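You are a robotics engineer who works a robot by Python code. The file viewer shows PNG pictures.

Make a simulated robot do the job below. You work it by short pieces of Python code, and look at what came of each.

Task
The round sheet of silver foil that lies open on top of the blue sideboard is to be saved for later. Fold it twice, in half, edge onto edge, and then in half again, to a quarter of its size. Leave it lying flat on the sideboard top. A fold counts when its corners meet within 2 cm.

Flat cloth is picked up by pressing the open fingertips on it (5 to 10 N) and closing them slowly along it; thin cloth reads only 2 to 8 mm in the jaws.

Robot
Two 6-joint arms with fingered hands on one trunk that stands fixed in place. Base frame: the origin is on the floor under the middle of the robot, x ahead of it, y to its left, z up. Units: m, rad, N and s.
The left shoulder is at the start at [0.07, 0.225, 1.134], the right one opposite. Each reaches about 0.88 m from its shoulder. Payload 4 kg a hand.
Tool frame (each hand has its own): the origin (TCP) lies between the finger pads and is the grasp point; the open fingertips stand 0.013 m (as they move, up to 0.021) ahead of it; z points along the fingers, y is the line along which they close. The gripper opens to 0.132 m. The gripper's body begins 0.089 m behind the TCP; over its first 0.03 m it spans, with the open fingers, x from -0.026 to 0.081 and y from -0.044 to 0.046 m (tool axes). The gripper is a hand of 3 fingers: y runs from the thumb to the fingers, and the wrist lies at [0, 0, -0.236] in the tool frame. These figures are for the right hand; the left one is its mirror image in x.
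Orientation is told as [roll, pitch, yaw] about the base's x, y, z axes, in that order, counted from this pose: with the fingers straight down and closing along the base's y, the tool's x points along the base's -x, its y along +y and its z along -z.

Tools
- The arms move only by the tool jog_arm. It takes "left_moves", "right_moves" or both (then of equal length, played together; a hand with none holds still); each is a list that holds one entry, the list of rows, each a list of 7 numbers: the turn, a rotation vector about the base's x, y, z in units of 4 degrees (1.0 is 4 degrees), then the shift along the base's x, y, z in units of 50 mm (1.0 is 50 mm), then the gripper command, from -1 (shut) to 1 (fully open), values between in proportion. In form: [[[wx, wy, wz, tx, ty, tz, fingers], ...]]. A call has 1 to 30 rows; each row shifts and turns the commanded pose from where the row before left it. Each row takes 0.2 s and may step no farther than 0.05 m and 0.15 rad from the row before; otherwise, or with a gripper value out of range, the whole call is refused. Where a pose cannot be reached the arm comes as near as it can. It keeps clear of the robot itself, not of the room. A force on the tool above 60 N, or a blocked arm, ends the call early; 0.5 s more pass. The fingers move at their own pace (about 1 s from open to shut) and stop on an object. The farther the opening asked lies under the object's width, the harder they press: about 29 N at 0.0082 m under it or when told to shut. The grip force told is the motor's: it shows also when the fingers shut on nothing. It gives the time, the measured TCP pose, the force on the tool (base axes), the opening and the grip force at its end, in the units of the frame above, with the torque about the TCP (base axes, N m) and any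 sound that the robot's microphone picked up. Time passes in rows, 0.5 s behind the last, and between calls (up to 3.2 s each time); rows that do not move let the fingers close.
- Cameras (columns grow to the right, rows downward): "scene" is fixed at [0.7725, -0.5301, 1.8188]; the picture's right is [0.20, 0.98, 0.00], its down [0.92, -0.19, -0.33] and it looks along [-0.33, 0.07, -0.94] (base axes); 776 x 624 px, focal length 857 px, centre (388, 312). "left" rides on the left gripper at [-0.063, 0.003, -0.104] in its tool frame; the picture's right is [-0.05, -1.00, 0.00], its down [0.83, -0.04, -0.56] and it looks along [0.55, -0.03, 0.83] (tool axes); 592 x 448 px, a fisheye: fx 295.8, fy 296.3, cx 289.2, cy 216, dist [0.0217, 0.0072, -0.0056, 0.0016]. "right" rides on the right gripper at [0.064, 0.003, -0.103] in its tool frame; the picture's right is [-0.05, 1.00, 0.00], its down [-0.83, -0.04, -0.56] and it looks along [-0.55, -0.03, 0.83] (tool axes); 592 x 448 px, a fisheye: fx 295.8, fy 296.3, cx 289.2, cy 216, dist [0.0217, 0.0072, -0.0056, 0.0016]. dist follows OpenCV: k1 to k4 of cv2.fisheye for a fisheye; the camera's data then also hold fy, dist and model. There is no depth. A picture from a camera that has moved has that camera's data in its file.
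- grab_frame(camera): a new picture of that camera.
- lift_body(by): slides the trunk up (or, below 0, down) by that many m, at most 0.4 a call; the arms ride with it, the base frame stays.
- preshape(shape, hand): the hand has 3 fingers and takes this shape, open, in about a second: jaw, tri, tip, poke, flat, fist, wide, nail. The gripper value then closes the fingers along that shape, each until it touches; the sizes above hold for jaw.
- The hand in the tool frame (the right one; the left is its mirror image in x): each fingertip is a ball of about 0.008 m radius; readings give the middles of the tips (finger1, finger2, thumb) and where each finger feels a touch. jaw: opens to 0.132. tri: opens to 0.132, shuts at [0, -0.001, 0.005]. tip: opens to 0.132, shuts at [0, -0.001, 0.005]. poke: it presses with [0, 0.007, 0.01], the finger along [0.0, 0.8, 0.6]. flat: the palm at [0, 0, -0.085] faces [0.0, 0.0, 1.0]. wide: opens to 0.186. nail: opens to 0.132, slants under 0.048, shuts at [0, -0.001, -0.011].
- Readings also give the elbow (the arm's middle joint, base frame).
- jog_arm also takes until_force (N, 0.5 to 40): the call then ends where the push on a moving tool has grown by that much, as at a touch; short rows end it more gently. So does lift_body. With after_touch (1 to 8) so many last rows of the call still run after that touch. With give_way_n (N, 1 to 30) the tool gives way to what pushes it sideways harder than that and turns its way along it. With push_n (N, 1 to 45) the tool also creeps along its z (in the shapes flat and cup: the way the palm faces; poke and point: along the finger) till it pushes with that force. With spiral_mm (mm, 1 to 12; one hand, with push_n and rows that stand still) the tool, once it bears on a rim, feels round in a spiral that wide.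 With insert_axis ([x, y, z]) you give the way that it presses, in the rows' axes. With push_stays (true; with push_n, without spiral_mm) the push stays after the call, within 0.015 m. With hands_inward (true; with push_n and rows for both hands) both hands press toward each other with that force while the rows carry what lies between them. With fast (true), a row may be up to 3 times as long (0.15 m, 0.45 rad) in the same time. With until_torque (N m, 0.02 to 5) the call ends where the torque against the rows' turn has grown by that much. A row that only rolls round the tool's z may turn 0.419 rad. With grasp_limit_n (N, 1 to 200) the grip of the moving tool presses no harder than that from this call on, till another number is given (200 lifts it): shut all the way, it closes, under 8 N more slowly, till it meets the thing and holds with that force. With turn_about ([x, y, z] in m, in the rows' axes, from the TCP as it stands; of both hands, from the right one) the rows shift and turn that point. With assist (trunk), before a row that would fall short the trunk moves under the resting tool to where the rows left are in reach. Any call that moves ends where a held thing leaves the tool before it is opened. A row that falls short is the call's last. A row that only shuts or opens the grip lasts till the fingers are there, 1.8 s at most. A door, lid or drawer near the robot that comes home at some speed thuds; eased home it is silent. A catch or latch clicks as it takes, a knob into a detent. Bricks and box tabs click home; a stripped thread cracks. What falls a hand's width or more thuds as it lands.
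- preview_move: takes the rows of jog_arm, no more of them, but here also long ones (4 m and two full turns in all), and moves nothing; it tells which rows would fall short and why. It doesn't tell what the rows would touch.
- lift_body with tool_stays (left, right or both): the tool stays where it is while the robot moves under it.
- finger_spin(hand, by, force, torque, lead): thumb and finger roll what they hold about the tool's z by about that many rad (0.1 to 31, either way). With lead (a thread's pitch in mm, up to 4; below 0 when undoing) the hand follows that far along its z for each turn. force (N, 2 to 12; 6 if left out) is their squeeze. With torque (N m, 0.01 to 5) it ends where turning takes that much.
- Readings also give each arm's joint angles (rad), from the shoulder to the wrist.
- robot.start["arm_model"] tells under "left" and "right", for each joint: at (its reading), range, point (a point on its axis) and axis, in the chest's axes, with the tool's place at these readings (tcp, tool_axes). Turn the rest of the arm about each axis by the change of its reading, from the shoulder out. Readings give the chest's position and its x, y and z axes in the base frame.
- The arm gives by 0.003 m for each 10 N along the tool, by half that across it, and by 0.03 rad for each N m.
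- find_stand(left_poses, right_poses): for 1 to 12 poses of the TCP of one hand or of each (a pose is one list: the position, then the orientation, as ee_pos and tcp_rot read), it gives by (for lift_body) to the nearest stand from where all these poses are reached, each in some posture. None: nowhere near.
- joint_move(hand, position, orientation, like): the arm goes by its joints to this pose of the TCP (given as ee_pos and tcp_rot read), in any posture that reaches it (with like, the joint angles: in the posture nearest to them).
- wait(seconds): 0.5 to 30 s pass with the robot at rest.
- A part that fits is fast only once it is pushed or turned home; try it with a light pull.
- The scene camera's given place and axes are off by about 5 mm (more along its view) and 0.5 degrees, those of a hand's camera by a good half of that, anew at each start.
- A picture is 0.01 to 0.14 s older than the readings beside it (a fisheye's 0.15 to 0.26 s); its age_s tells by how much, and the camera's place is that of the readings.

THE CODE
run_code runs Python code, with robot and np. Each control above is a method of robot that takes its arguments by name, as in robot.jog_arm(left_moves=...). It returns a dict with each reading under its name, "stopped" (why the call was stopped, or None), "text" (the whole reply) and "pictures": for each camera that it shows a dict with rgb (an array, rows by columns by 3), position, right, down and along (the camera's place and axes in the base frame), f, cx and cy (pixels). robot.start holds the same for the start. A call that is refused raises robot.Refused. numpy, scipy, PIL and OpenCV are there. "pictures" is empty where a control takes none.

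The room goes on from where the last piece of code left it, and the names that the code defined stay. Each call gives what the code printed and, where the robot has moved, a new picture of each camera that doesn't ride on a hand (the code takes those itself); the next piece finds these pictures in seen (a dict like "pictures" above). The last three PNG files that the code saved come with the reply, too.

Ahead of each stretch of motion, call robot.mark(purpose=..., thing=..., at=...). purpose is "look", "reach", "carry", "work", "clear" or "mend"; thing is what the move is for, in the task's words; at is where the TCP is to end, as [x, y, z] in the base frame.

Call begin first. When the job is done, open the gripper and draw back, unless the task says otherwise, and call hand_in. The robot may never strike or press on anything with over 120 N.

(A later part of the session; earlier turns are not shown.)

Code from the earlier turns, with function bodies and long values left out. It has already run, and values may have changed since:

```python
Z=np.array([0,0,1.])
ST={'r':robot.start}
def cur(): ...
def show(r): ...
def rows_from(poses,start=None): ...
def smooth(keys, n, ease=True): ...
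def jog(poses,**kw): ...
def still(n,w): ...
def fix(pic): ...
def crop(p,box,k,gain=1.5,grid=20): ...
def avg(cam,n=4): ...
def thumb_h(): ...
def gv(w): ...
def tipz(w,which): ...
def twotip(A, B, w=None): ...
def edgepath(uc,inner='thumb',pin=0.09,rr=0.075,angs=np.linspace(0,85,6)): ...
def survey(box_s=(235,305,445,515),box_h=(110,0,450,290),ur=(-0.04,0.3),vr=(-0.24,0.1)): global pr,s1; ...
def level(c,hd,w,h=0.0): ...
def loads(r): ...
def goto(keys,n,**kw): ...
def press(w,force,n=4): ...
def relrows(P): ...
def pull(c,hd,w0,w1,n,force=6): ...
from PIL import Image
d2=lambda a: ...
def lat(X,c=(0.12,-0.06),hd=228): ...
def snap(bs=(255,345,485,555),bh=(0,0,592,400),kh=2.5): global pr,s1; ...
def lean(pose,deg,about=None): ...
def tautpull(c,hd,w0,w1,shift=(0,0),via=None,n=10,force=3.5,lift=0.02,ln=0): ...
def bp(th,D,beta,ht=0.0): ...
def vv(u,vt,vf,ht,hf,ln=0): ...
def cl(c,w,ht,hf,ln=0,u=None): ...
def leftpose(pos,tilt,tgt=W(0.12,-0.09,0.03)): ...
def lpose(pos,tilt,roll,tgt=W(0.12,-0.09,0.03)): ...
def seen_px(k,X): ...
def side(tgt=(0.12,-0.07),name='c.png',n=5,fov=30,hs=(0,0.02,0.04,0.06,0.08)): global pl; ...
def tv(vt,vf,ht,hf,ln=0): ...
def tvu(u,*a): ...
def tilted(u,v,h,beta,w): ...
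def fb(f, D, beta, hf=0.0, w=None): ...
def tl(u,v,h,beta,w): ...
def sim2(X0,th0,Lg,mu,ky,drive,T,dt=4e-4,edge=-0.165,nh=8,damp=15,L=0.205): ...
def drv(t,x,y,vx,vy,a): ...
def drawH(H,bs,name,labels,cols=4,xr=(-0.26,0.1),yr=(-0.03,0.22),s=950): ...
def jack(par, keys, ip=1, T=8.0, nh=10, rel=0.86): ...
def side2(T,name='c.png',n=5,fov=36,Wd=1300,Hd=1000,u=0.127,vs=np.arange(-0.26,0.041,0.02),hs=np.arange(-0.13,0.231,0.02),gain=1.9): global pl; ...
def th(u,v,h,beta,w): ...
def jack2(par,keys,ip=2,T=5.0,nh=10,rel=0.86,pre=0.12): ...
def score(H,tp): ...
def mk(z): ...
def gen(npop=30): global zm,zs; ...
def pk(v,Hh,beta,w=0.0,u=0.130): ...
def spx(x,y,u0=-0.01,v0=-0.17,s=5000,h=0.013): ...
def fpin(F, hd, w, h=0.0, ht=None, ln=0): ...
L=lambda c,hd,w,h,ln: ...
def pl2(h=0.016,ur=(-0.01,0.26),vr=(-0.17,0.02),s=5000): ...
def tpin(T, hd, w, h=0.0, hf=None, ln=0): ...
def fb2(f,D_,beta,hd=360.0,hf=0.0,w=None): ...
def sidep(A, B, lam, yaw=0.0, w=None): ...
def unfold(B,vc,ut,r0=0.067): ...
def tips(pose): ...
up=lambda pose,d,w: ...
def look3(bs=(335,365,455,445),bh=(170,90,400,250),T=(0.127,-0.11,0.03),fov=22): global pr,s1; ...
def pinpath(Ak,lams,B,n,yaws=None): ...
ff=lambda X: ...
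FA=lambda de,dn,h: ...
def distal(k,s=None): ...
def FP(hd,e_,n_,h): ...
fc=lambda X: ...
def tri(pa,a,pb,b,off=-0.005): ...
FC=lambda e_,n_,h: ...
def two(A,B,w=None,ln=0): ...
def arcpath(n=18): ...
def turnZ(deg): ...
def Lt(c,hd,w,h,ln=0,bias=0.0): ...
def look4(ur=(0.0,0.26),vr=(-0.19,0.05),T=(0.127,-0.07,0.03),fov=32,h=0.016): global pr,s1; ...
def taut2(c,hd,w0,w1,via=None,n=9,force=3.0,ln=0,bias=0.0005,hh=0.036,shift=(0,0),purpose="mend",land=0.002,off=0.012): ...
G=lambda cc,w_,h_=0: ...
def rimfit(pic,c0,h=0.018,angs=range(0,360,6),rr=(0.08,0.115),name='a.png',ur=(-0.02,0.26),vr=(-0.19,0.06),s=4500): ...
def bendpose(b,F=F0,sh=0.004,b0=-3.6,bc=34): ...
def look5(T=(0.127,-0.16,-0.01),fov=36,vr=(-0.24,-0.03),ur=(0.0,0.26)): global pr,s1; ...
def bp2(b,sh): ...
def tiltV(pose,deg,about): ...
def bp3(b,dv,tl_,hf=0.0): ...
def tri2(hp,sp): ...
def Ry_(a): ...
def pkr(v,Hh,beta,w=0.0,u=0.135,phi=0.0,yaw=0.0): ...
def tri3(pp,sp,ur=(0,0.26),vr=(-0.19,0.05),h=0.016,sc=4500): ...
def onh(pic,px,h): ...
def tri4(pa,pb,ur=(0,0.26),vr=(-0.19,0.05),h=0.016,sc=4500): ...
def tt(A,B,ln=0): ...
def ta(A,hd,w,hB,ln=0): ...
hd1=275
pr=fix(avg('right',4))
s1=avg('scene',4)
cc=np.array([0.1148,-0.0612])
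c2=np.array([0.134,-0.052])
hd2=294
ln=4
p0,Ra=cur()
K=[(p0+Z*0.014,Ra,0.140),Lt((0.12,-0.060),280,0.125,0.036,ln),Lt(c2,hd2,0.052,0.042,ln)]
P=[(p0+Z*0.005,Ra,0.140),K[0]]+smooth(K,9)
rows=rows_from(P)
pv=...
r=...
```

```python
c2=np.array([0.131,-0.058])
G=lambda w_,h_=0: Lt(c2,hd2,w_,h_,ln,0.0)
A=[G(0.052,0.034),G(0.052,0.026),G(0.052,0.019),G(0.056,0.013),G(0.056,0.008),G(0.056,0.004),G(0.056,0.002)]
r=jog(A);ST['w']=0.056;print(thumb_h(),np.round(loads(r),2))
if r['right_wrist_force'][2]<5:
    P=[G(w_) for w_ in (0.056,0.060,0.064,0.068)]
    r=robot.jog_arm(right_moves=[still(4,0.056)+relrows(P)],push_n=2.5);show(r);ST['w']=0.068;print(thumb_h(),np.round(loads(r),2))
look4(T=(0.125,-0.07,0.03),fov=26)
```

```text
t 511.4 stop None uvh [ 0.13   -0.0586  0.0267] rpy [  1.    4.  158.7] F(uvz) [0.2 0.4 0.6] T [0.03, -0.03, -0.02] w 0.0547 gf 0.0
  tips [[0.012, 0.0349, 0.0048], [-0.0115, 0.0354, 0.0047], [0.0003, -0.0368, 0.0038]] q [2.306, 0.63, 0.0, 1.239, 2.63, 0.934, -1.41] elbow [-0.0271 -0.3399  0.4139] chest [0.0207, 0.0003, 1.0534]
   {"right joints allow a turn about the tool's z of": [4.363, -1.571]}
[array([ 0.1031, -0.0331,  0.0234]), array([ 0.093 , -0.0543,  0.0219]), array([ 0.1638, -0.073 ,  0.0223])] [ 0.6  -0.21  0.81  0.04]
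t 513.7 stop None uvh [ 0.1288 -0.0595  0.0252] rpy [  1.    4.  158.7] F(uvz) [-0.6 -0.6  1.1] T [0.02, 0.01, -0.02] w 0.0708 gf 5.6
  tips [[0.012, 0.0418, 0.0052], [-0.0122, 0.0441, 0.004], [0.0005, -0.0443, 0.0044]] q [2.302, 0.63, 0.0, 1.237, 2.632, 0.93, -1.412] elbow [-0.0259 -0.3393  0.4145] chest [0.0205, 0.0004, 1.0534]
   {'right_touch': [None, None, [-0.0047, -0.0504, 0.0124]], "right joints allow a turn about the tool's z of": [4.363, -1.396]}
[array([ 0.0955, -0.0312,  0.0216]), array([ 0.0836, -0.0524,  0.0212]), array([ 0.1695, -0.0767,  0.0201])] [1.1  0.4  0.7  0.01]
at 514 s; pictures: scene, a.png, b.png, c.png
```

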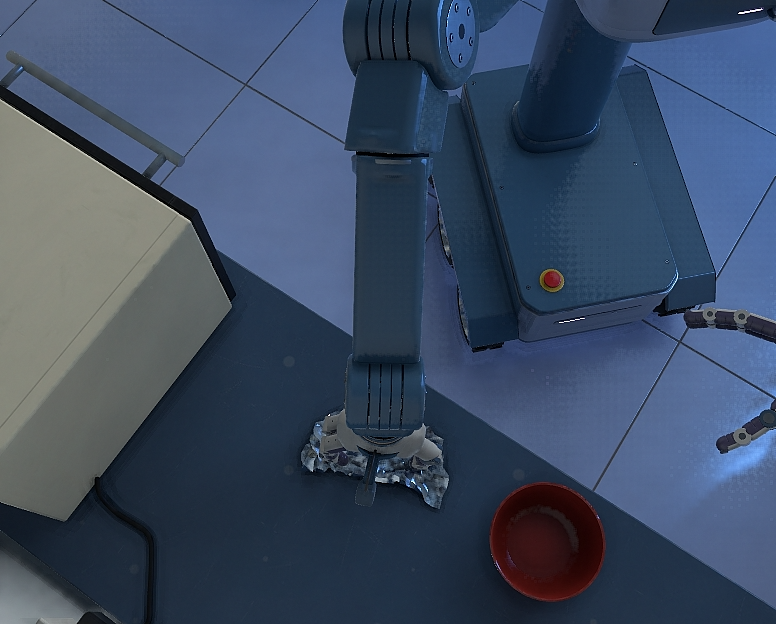

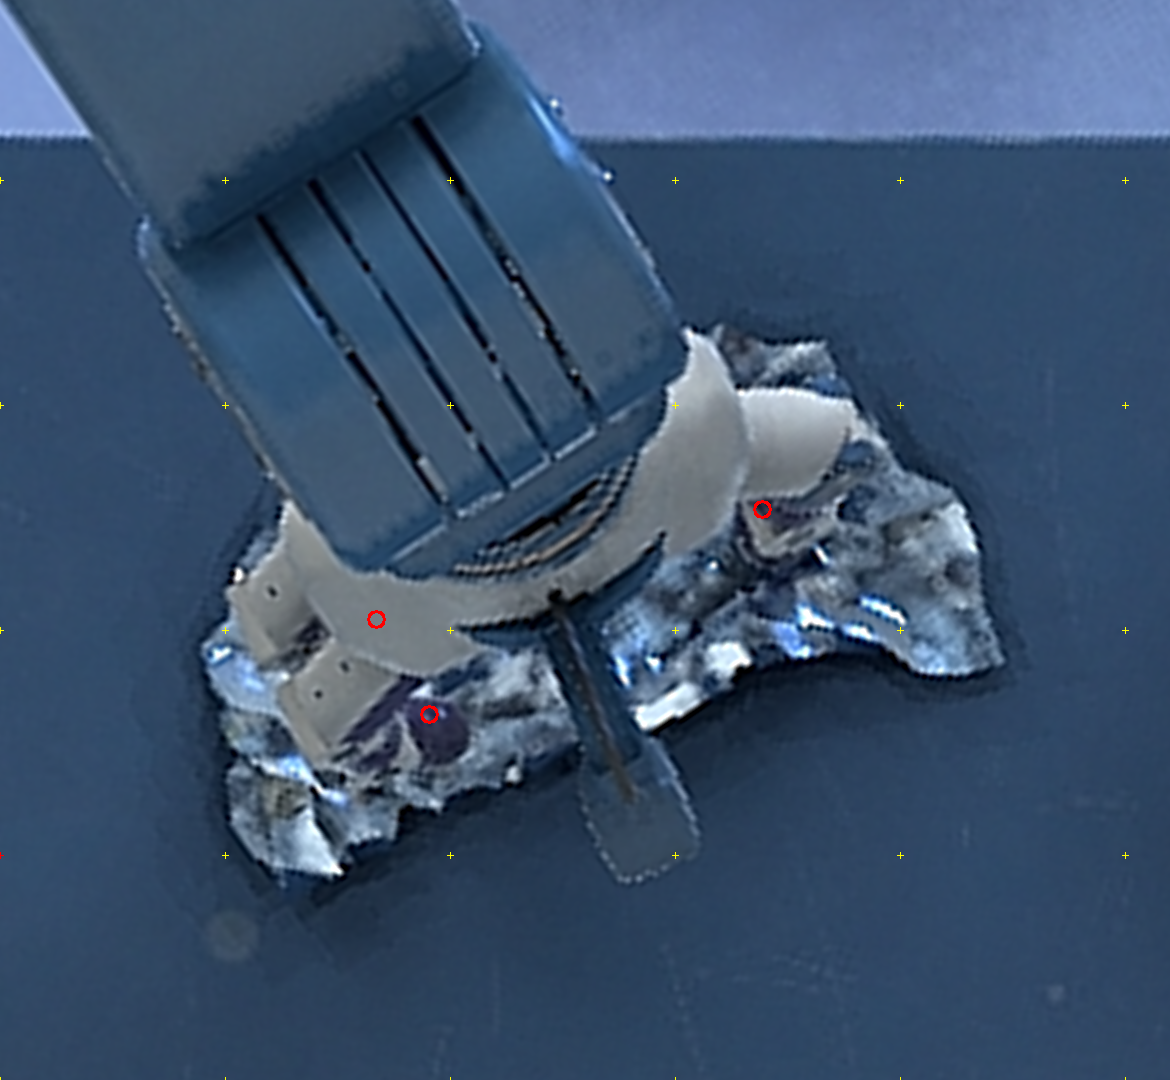

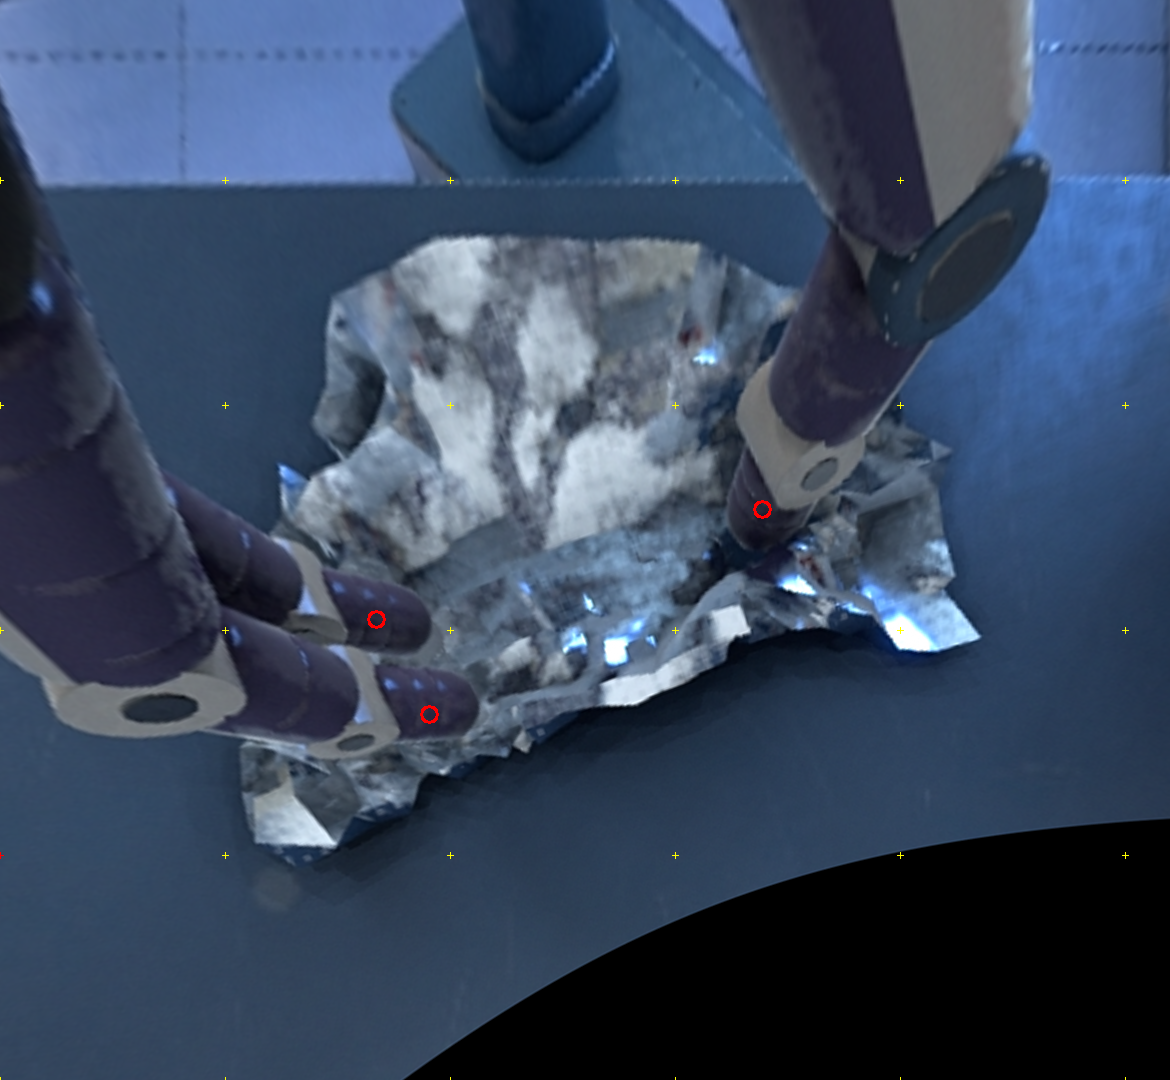

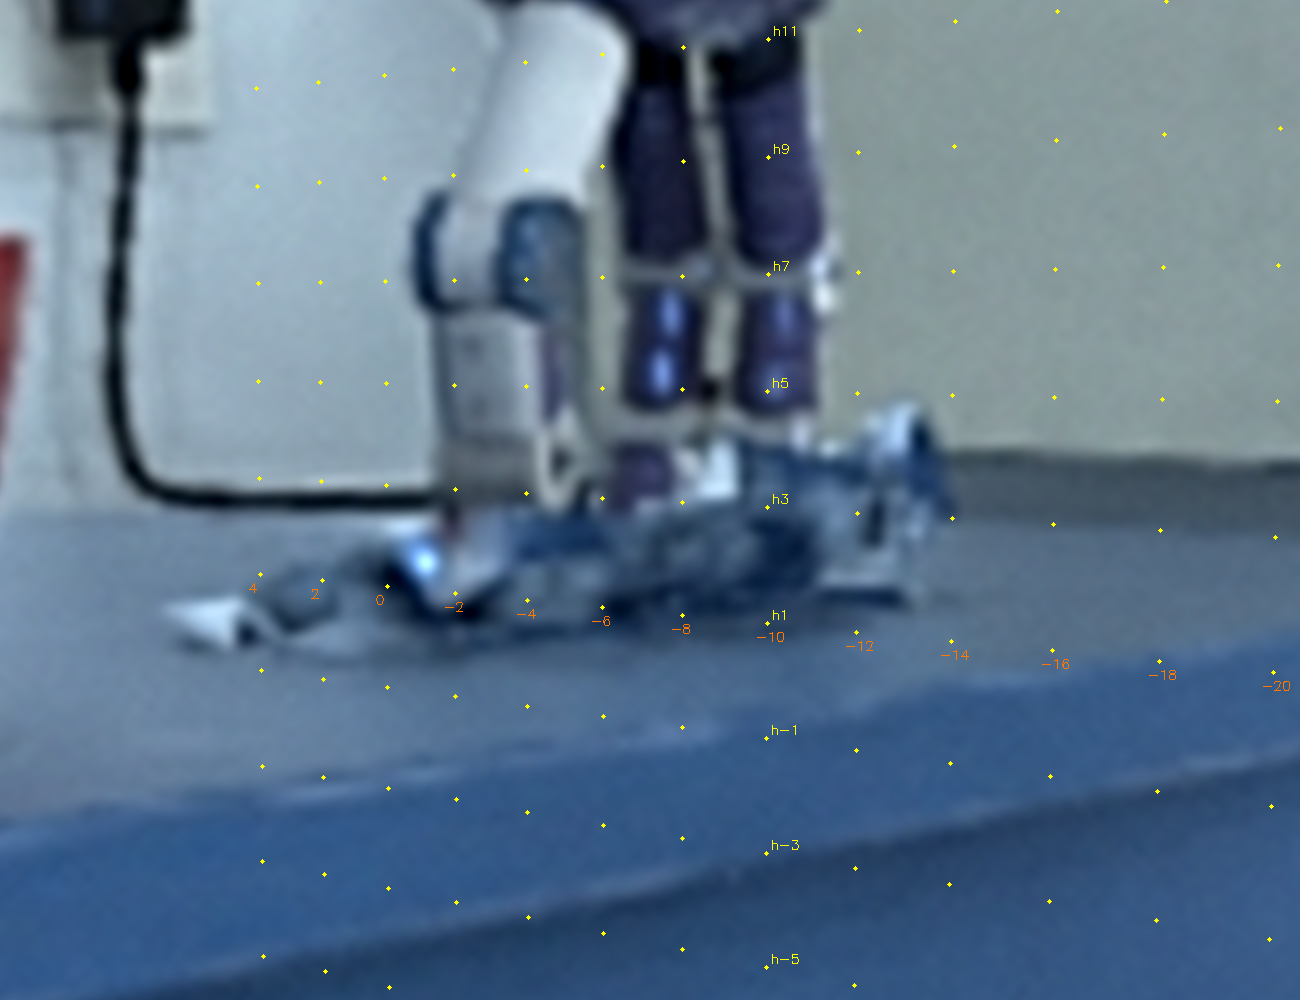

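```python
c3=np.array([0.121,-0.084]);hd3=289
p0,Ra=cur()
K=[(p0+Z*0.014,Ra,0.068),Lt((0.127,-0.066),292,0.068,0.036,3),Lt(c3,hd3,0.060,0.046,1)]
P=[(p0+Z*0.005,Ra,0.068),K[0]]+smooth(K,5)
rows=rows_from(P);pv=robot.preview_move(right_moves=[rows])['text'];print(pv[:100])
robot.mark(purpose="work",thing="foil, press the half flat",at=list(map(float,Lt(c3,hd3,0.06,0.0,1)[0])))
r=robot.jog_arm(right_moves=[rows]);show(r);ST['w']=0.060
look4(T=(0.125,-0.07,0.03),fov=26)
```

```text
every row is in reach
right fingertips at the last pose, as now bent (base frame): [[0.562, -0.533, 
t 514.7 stop stopped in row 3 (right hand): the held thing left the tool; the commanded pose is now the measured one uvh [ 0.1285 -0.0585  0.0262] rpy [  1.    4.  158.7] F(uvz) [ 0.3  0.1 -0.6] T [-0.02, 0.0, 0.01] w 0.0677 gf 0.1
  tips [[0.012, 0.0418, 0.0052], [-0.0113, 0.0422, 0.0057], [0.0001, -0.043, 0.0039]] q [2.311, 0.632, 0.0, 1.241, 2.628, 0.937, -1.408] elbow [-0.0281 -0.3413  0.4185] chest [0.0212, -0.0001, 1.0534]
   {"right joints allow a turn about the tool's z of": [4.363, -1.571], 'stopped in row 3 (right hand)': 'the held thing left the tool; the commanded pose is now the measured one'}
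at 515 s; pictures: scene, a.png, b.png, c.png
```

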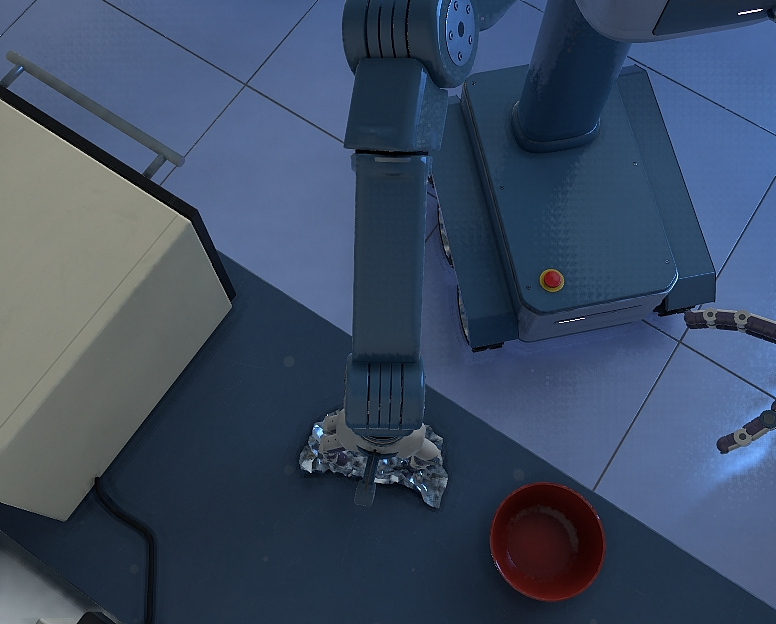

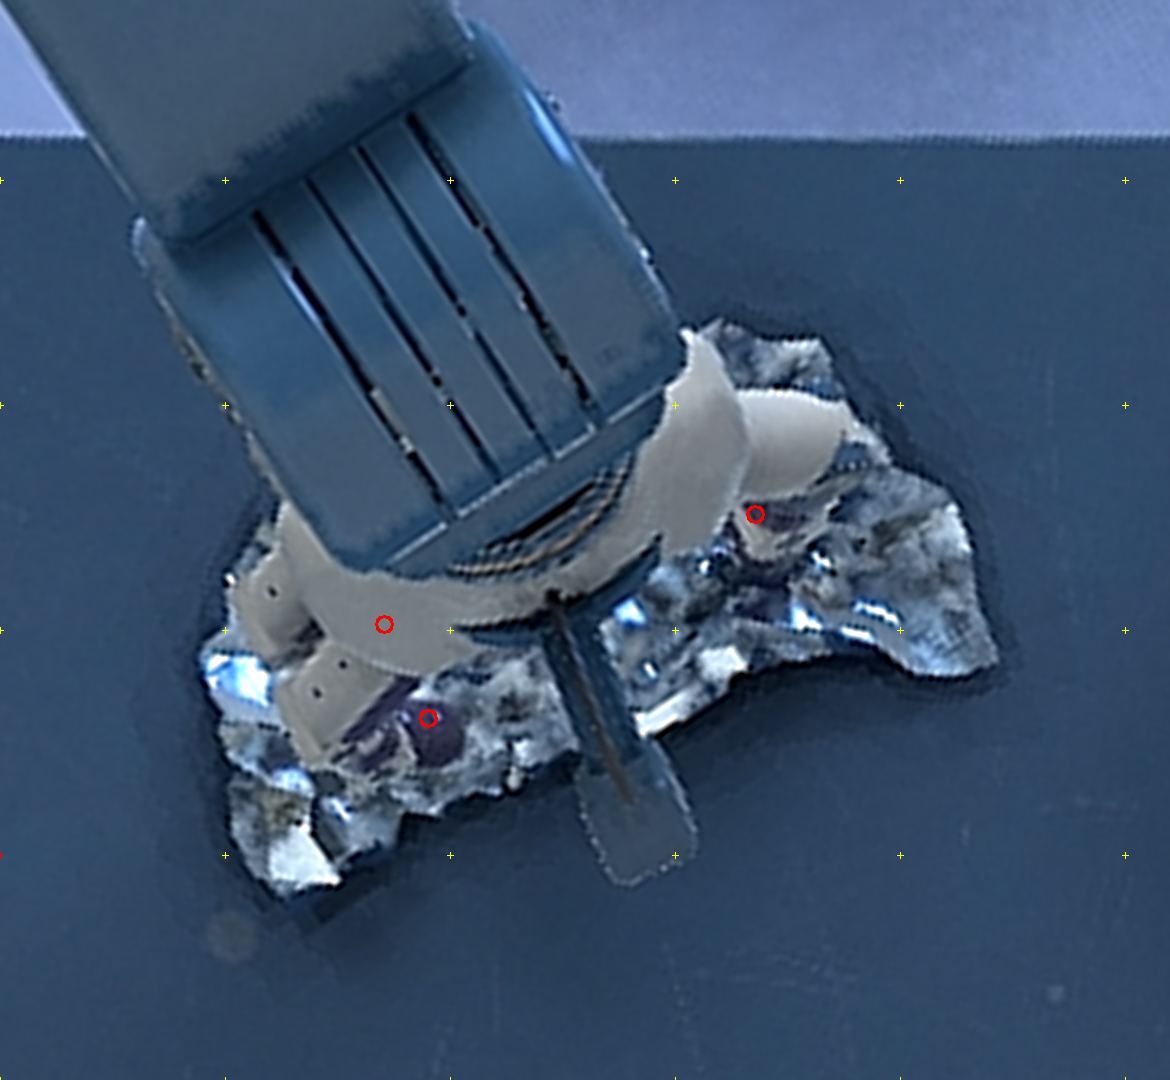

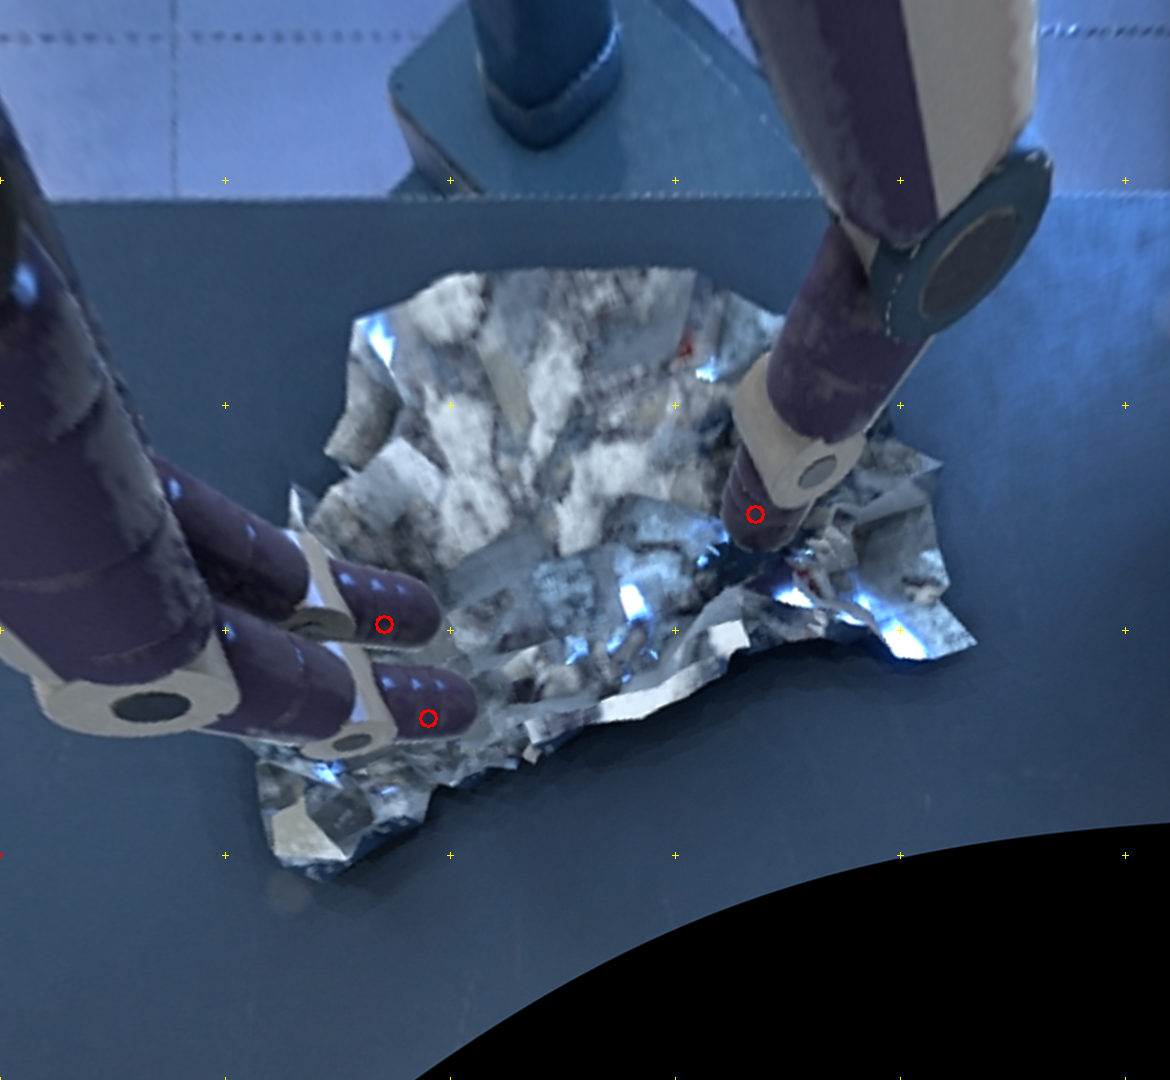

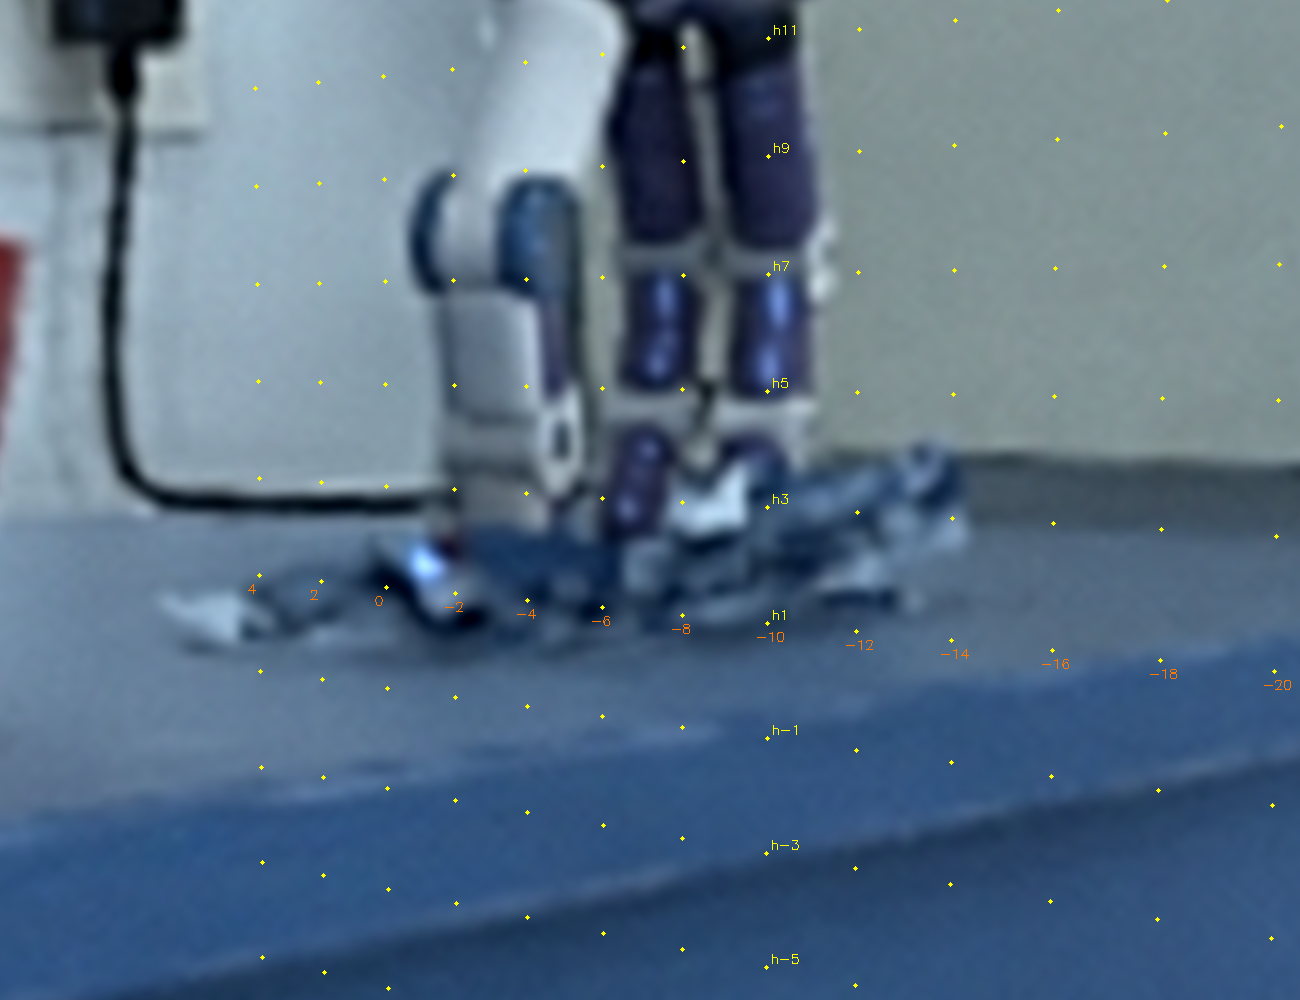

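```python
p0,Ra=cur()
K=[(p0,Ra,0.068),(p0+Z*0.012,Ra,0.068),Lt((0.127,-0.066),292,0.068,0.034,3),Lt(c3,hd3,0.060,0.042,1)]
P=smooth(K,6)
r=robot.jog_arm(right_moves=[rows_from(P)]);show(r);ST['w']=0.060
look4(T=(0.125,-0.07,0.03),fov=26)
```

```text
t 516.3 stop None uvh [ 0.1226 -0.085   0.069 ] rpy [  1.3   1.2 153.7] F(uvz) [-0.6 -0.1  0.5] T [0.0, -0.03, 0.04] w 0.0599 gf 0.0
  tips [[0.0121, 0.0379, 0.0051], [-0.0118, 0.0372, 0.0051], [0.0, -0.0395, 0.0032]] q [2.443, 0.642, 0.0, 1.323, 2.569, 1.047, -1.265] elbow [-0.0474 -0.3523  0.444 ] chest [0.0207, 0.0001, 1.0534]
   {"right joints allow a turn about the tool's z of": [4.189, -1.571]}
at 516 s; pictures: scene, a.png, b.png, c.png
```

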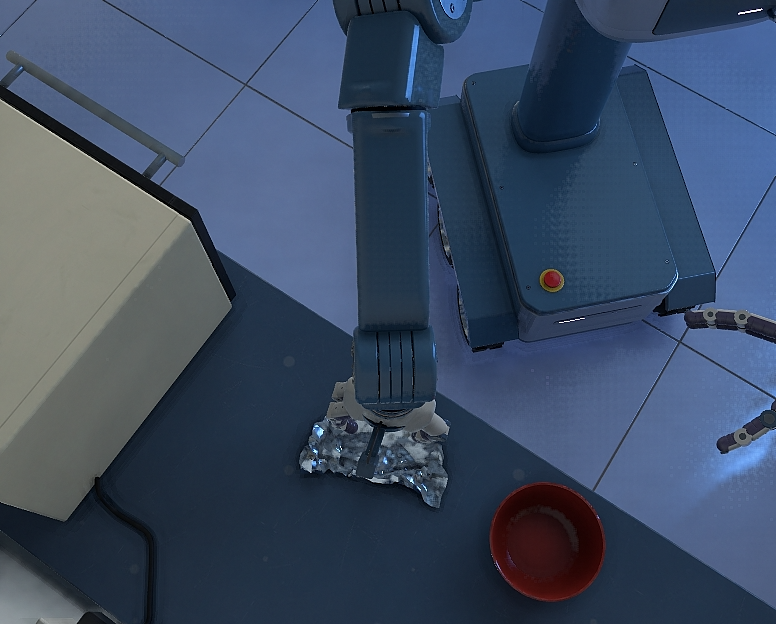

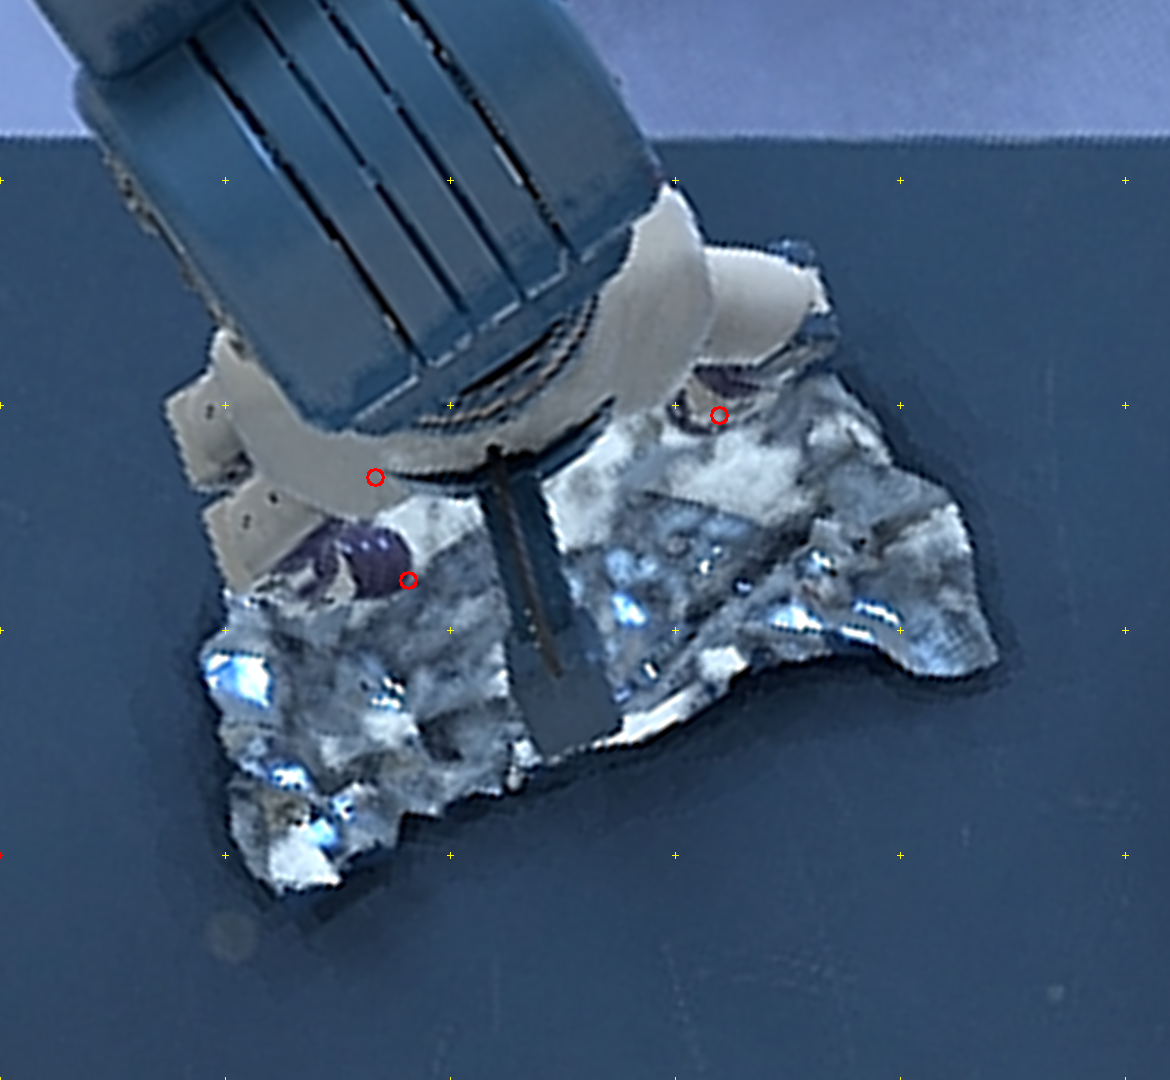

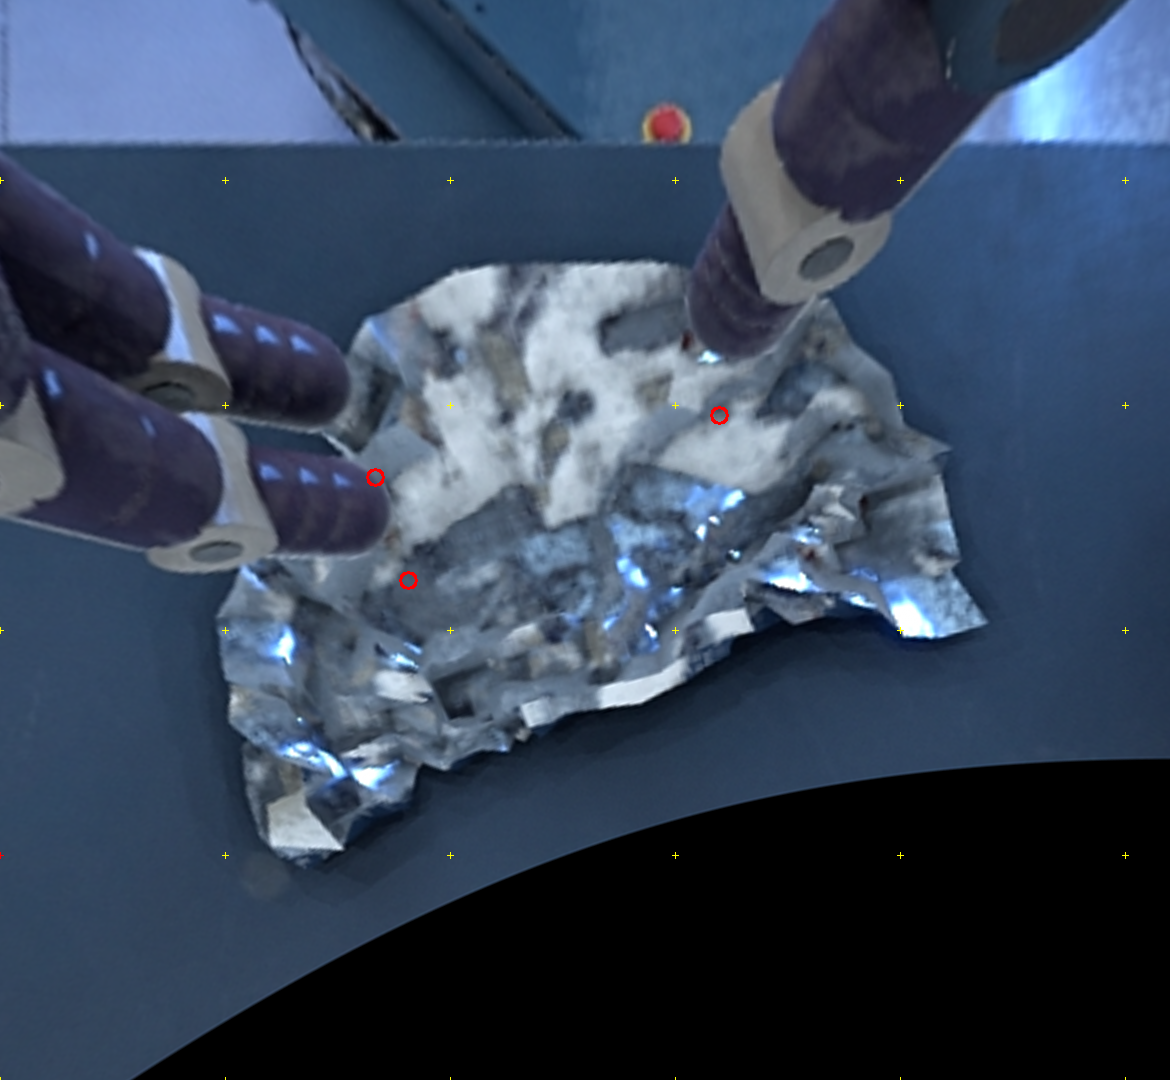

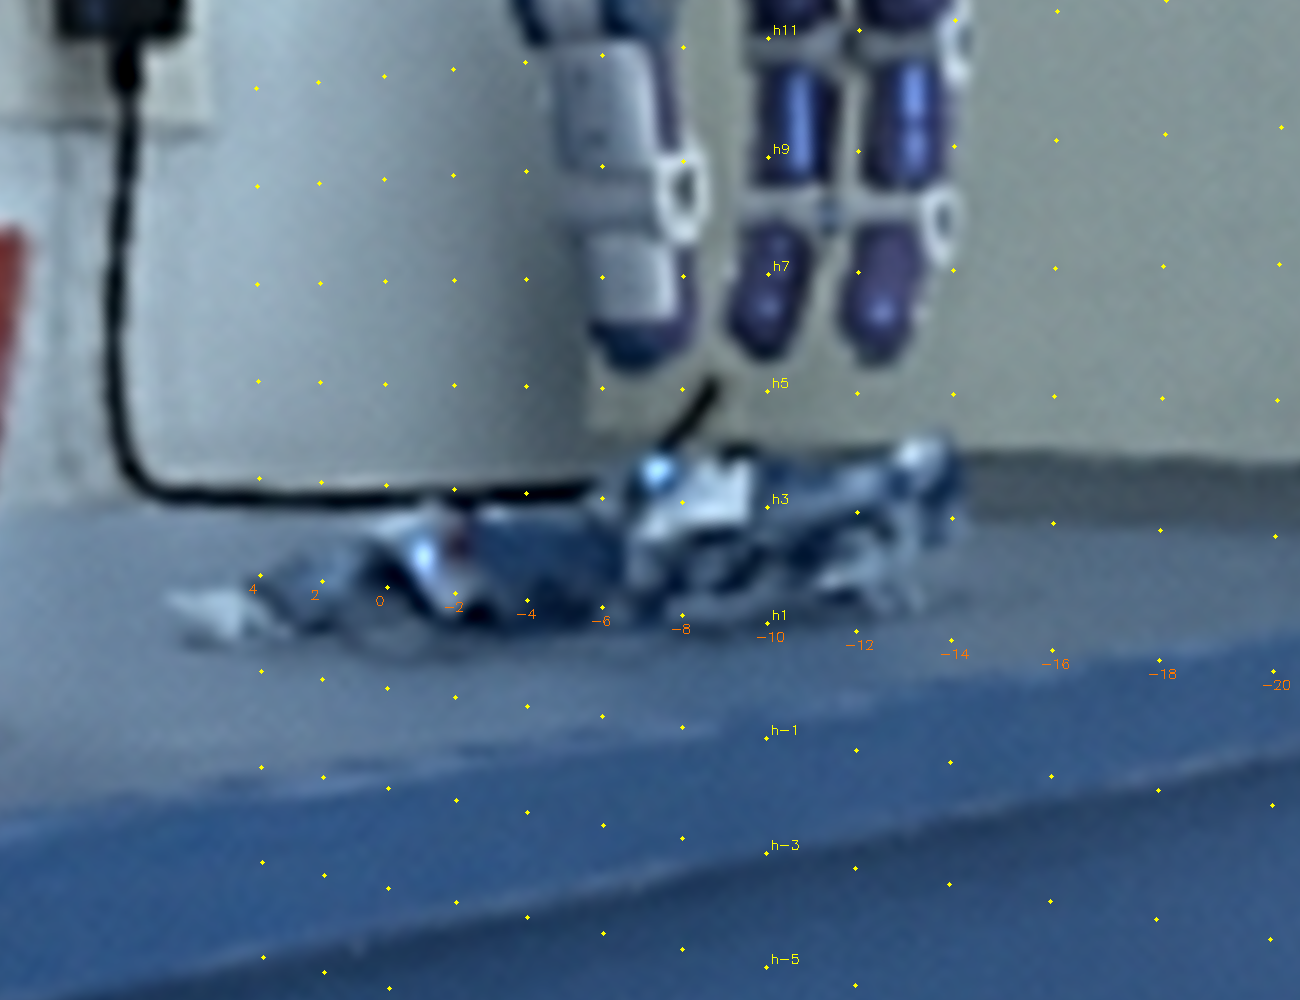

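```python
c3=np.array([0.128,-0.085]);hd3=288;ln=0
G=lambda w_,h_=0: Lt(c3,hd3,w_,h_,ln,0.0005)
A=[G(0.052,0.038),G(0.048,0.030),G(0.048,0.022),G(0.052,0.014),G(0.052,0.008),G(0.052,0.004),G(0.052,0.0015)]
r=jog(A);ST['w']=0.052;print(thumb_h(),np.round(loads(r),2))
if r['right_wrist_force'][2]<5:
    P=[G(w_) for w_ in (0.052,0.056,0.060)]
    r=robot.jog_arm(right_moves=[still(4,0.052)+relrows(P)+still(2,0.060)],push_n=2.5);show(r);ST['w']=0.060;print(thumb_h(),np.round(loads(r),2))
look4(T=(0.125,-0.07,0.03),fov=26)
```

```text
t 518.1 stop None uvh [ 0.1269 -0.0844  0.025 ] rpy [  0.5  -0.1 152.9] F(uvz) [0.4 0.7 1.4] T [-0.04, -0.02, -0.01] w 0.0517 gf 0.2
  tips [[0.0109, 0.0343, 0.0052], [-0.0116, 0.0337, 0.0049], [-0.0008, -0.0347, 0.004]] q [2.328, 0.628, 0.0, 1.286, 2.637, 0.983, -1.293] elbow [-0.03   -0.3408  0.4231] chest [0.0206, 0.0004, 1.0534]
   {"right joints allow a turn about the tool's z of": [4.189, -1.571]}
[array([ 0.0977, -0.0633,  0.0201]), array([ 0.0912, -0.0849,  0.0204]), array([ 0.1595, -0.096 ,  0.0207])] [ 1.4   1.08  0.32 -0.03]
t 520.4 stop None uvh [ 0.1276 -0.0842  0.0243] rpy [  0.5  -0.1 152.9] F(uvz) [-0.4  0.4  1. ] T [-0.05, -0.04, 0.0] w 0.051 gf 4.8
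  tips [[0.0125, 0.036, 0.0054], [-0.0123, 0.0333, 0.0042], [-0.0001, -0.0323, 0.0035]] q [2.327, 0.63, 0.0, 1.285, 2.637, 0.984, -1.295] elbow [-0.0329 -0.342   0.421 ] chest [0.0205, 0.0003, 1.0534]
   {'left_mean force': [-0.19, -0.25, -0.01], 'right_mean force': [0.12, -0.34, 1.84], "right joints allow a turn about the tool's z of": [4.363, -1.571]}
[array([ 0.0973, -0.0611,  0.0192]), array([ 0.0921, -0.0855,  0.0204]), array([ 0.1583, -0.0944,  0.0205])] [ 1.    0.88  0.12 -0.03]
at 521 s; pictures: scene, a.png, b.png, c.png
```

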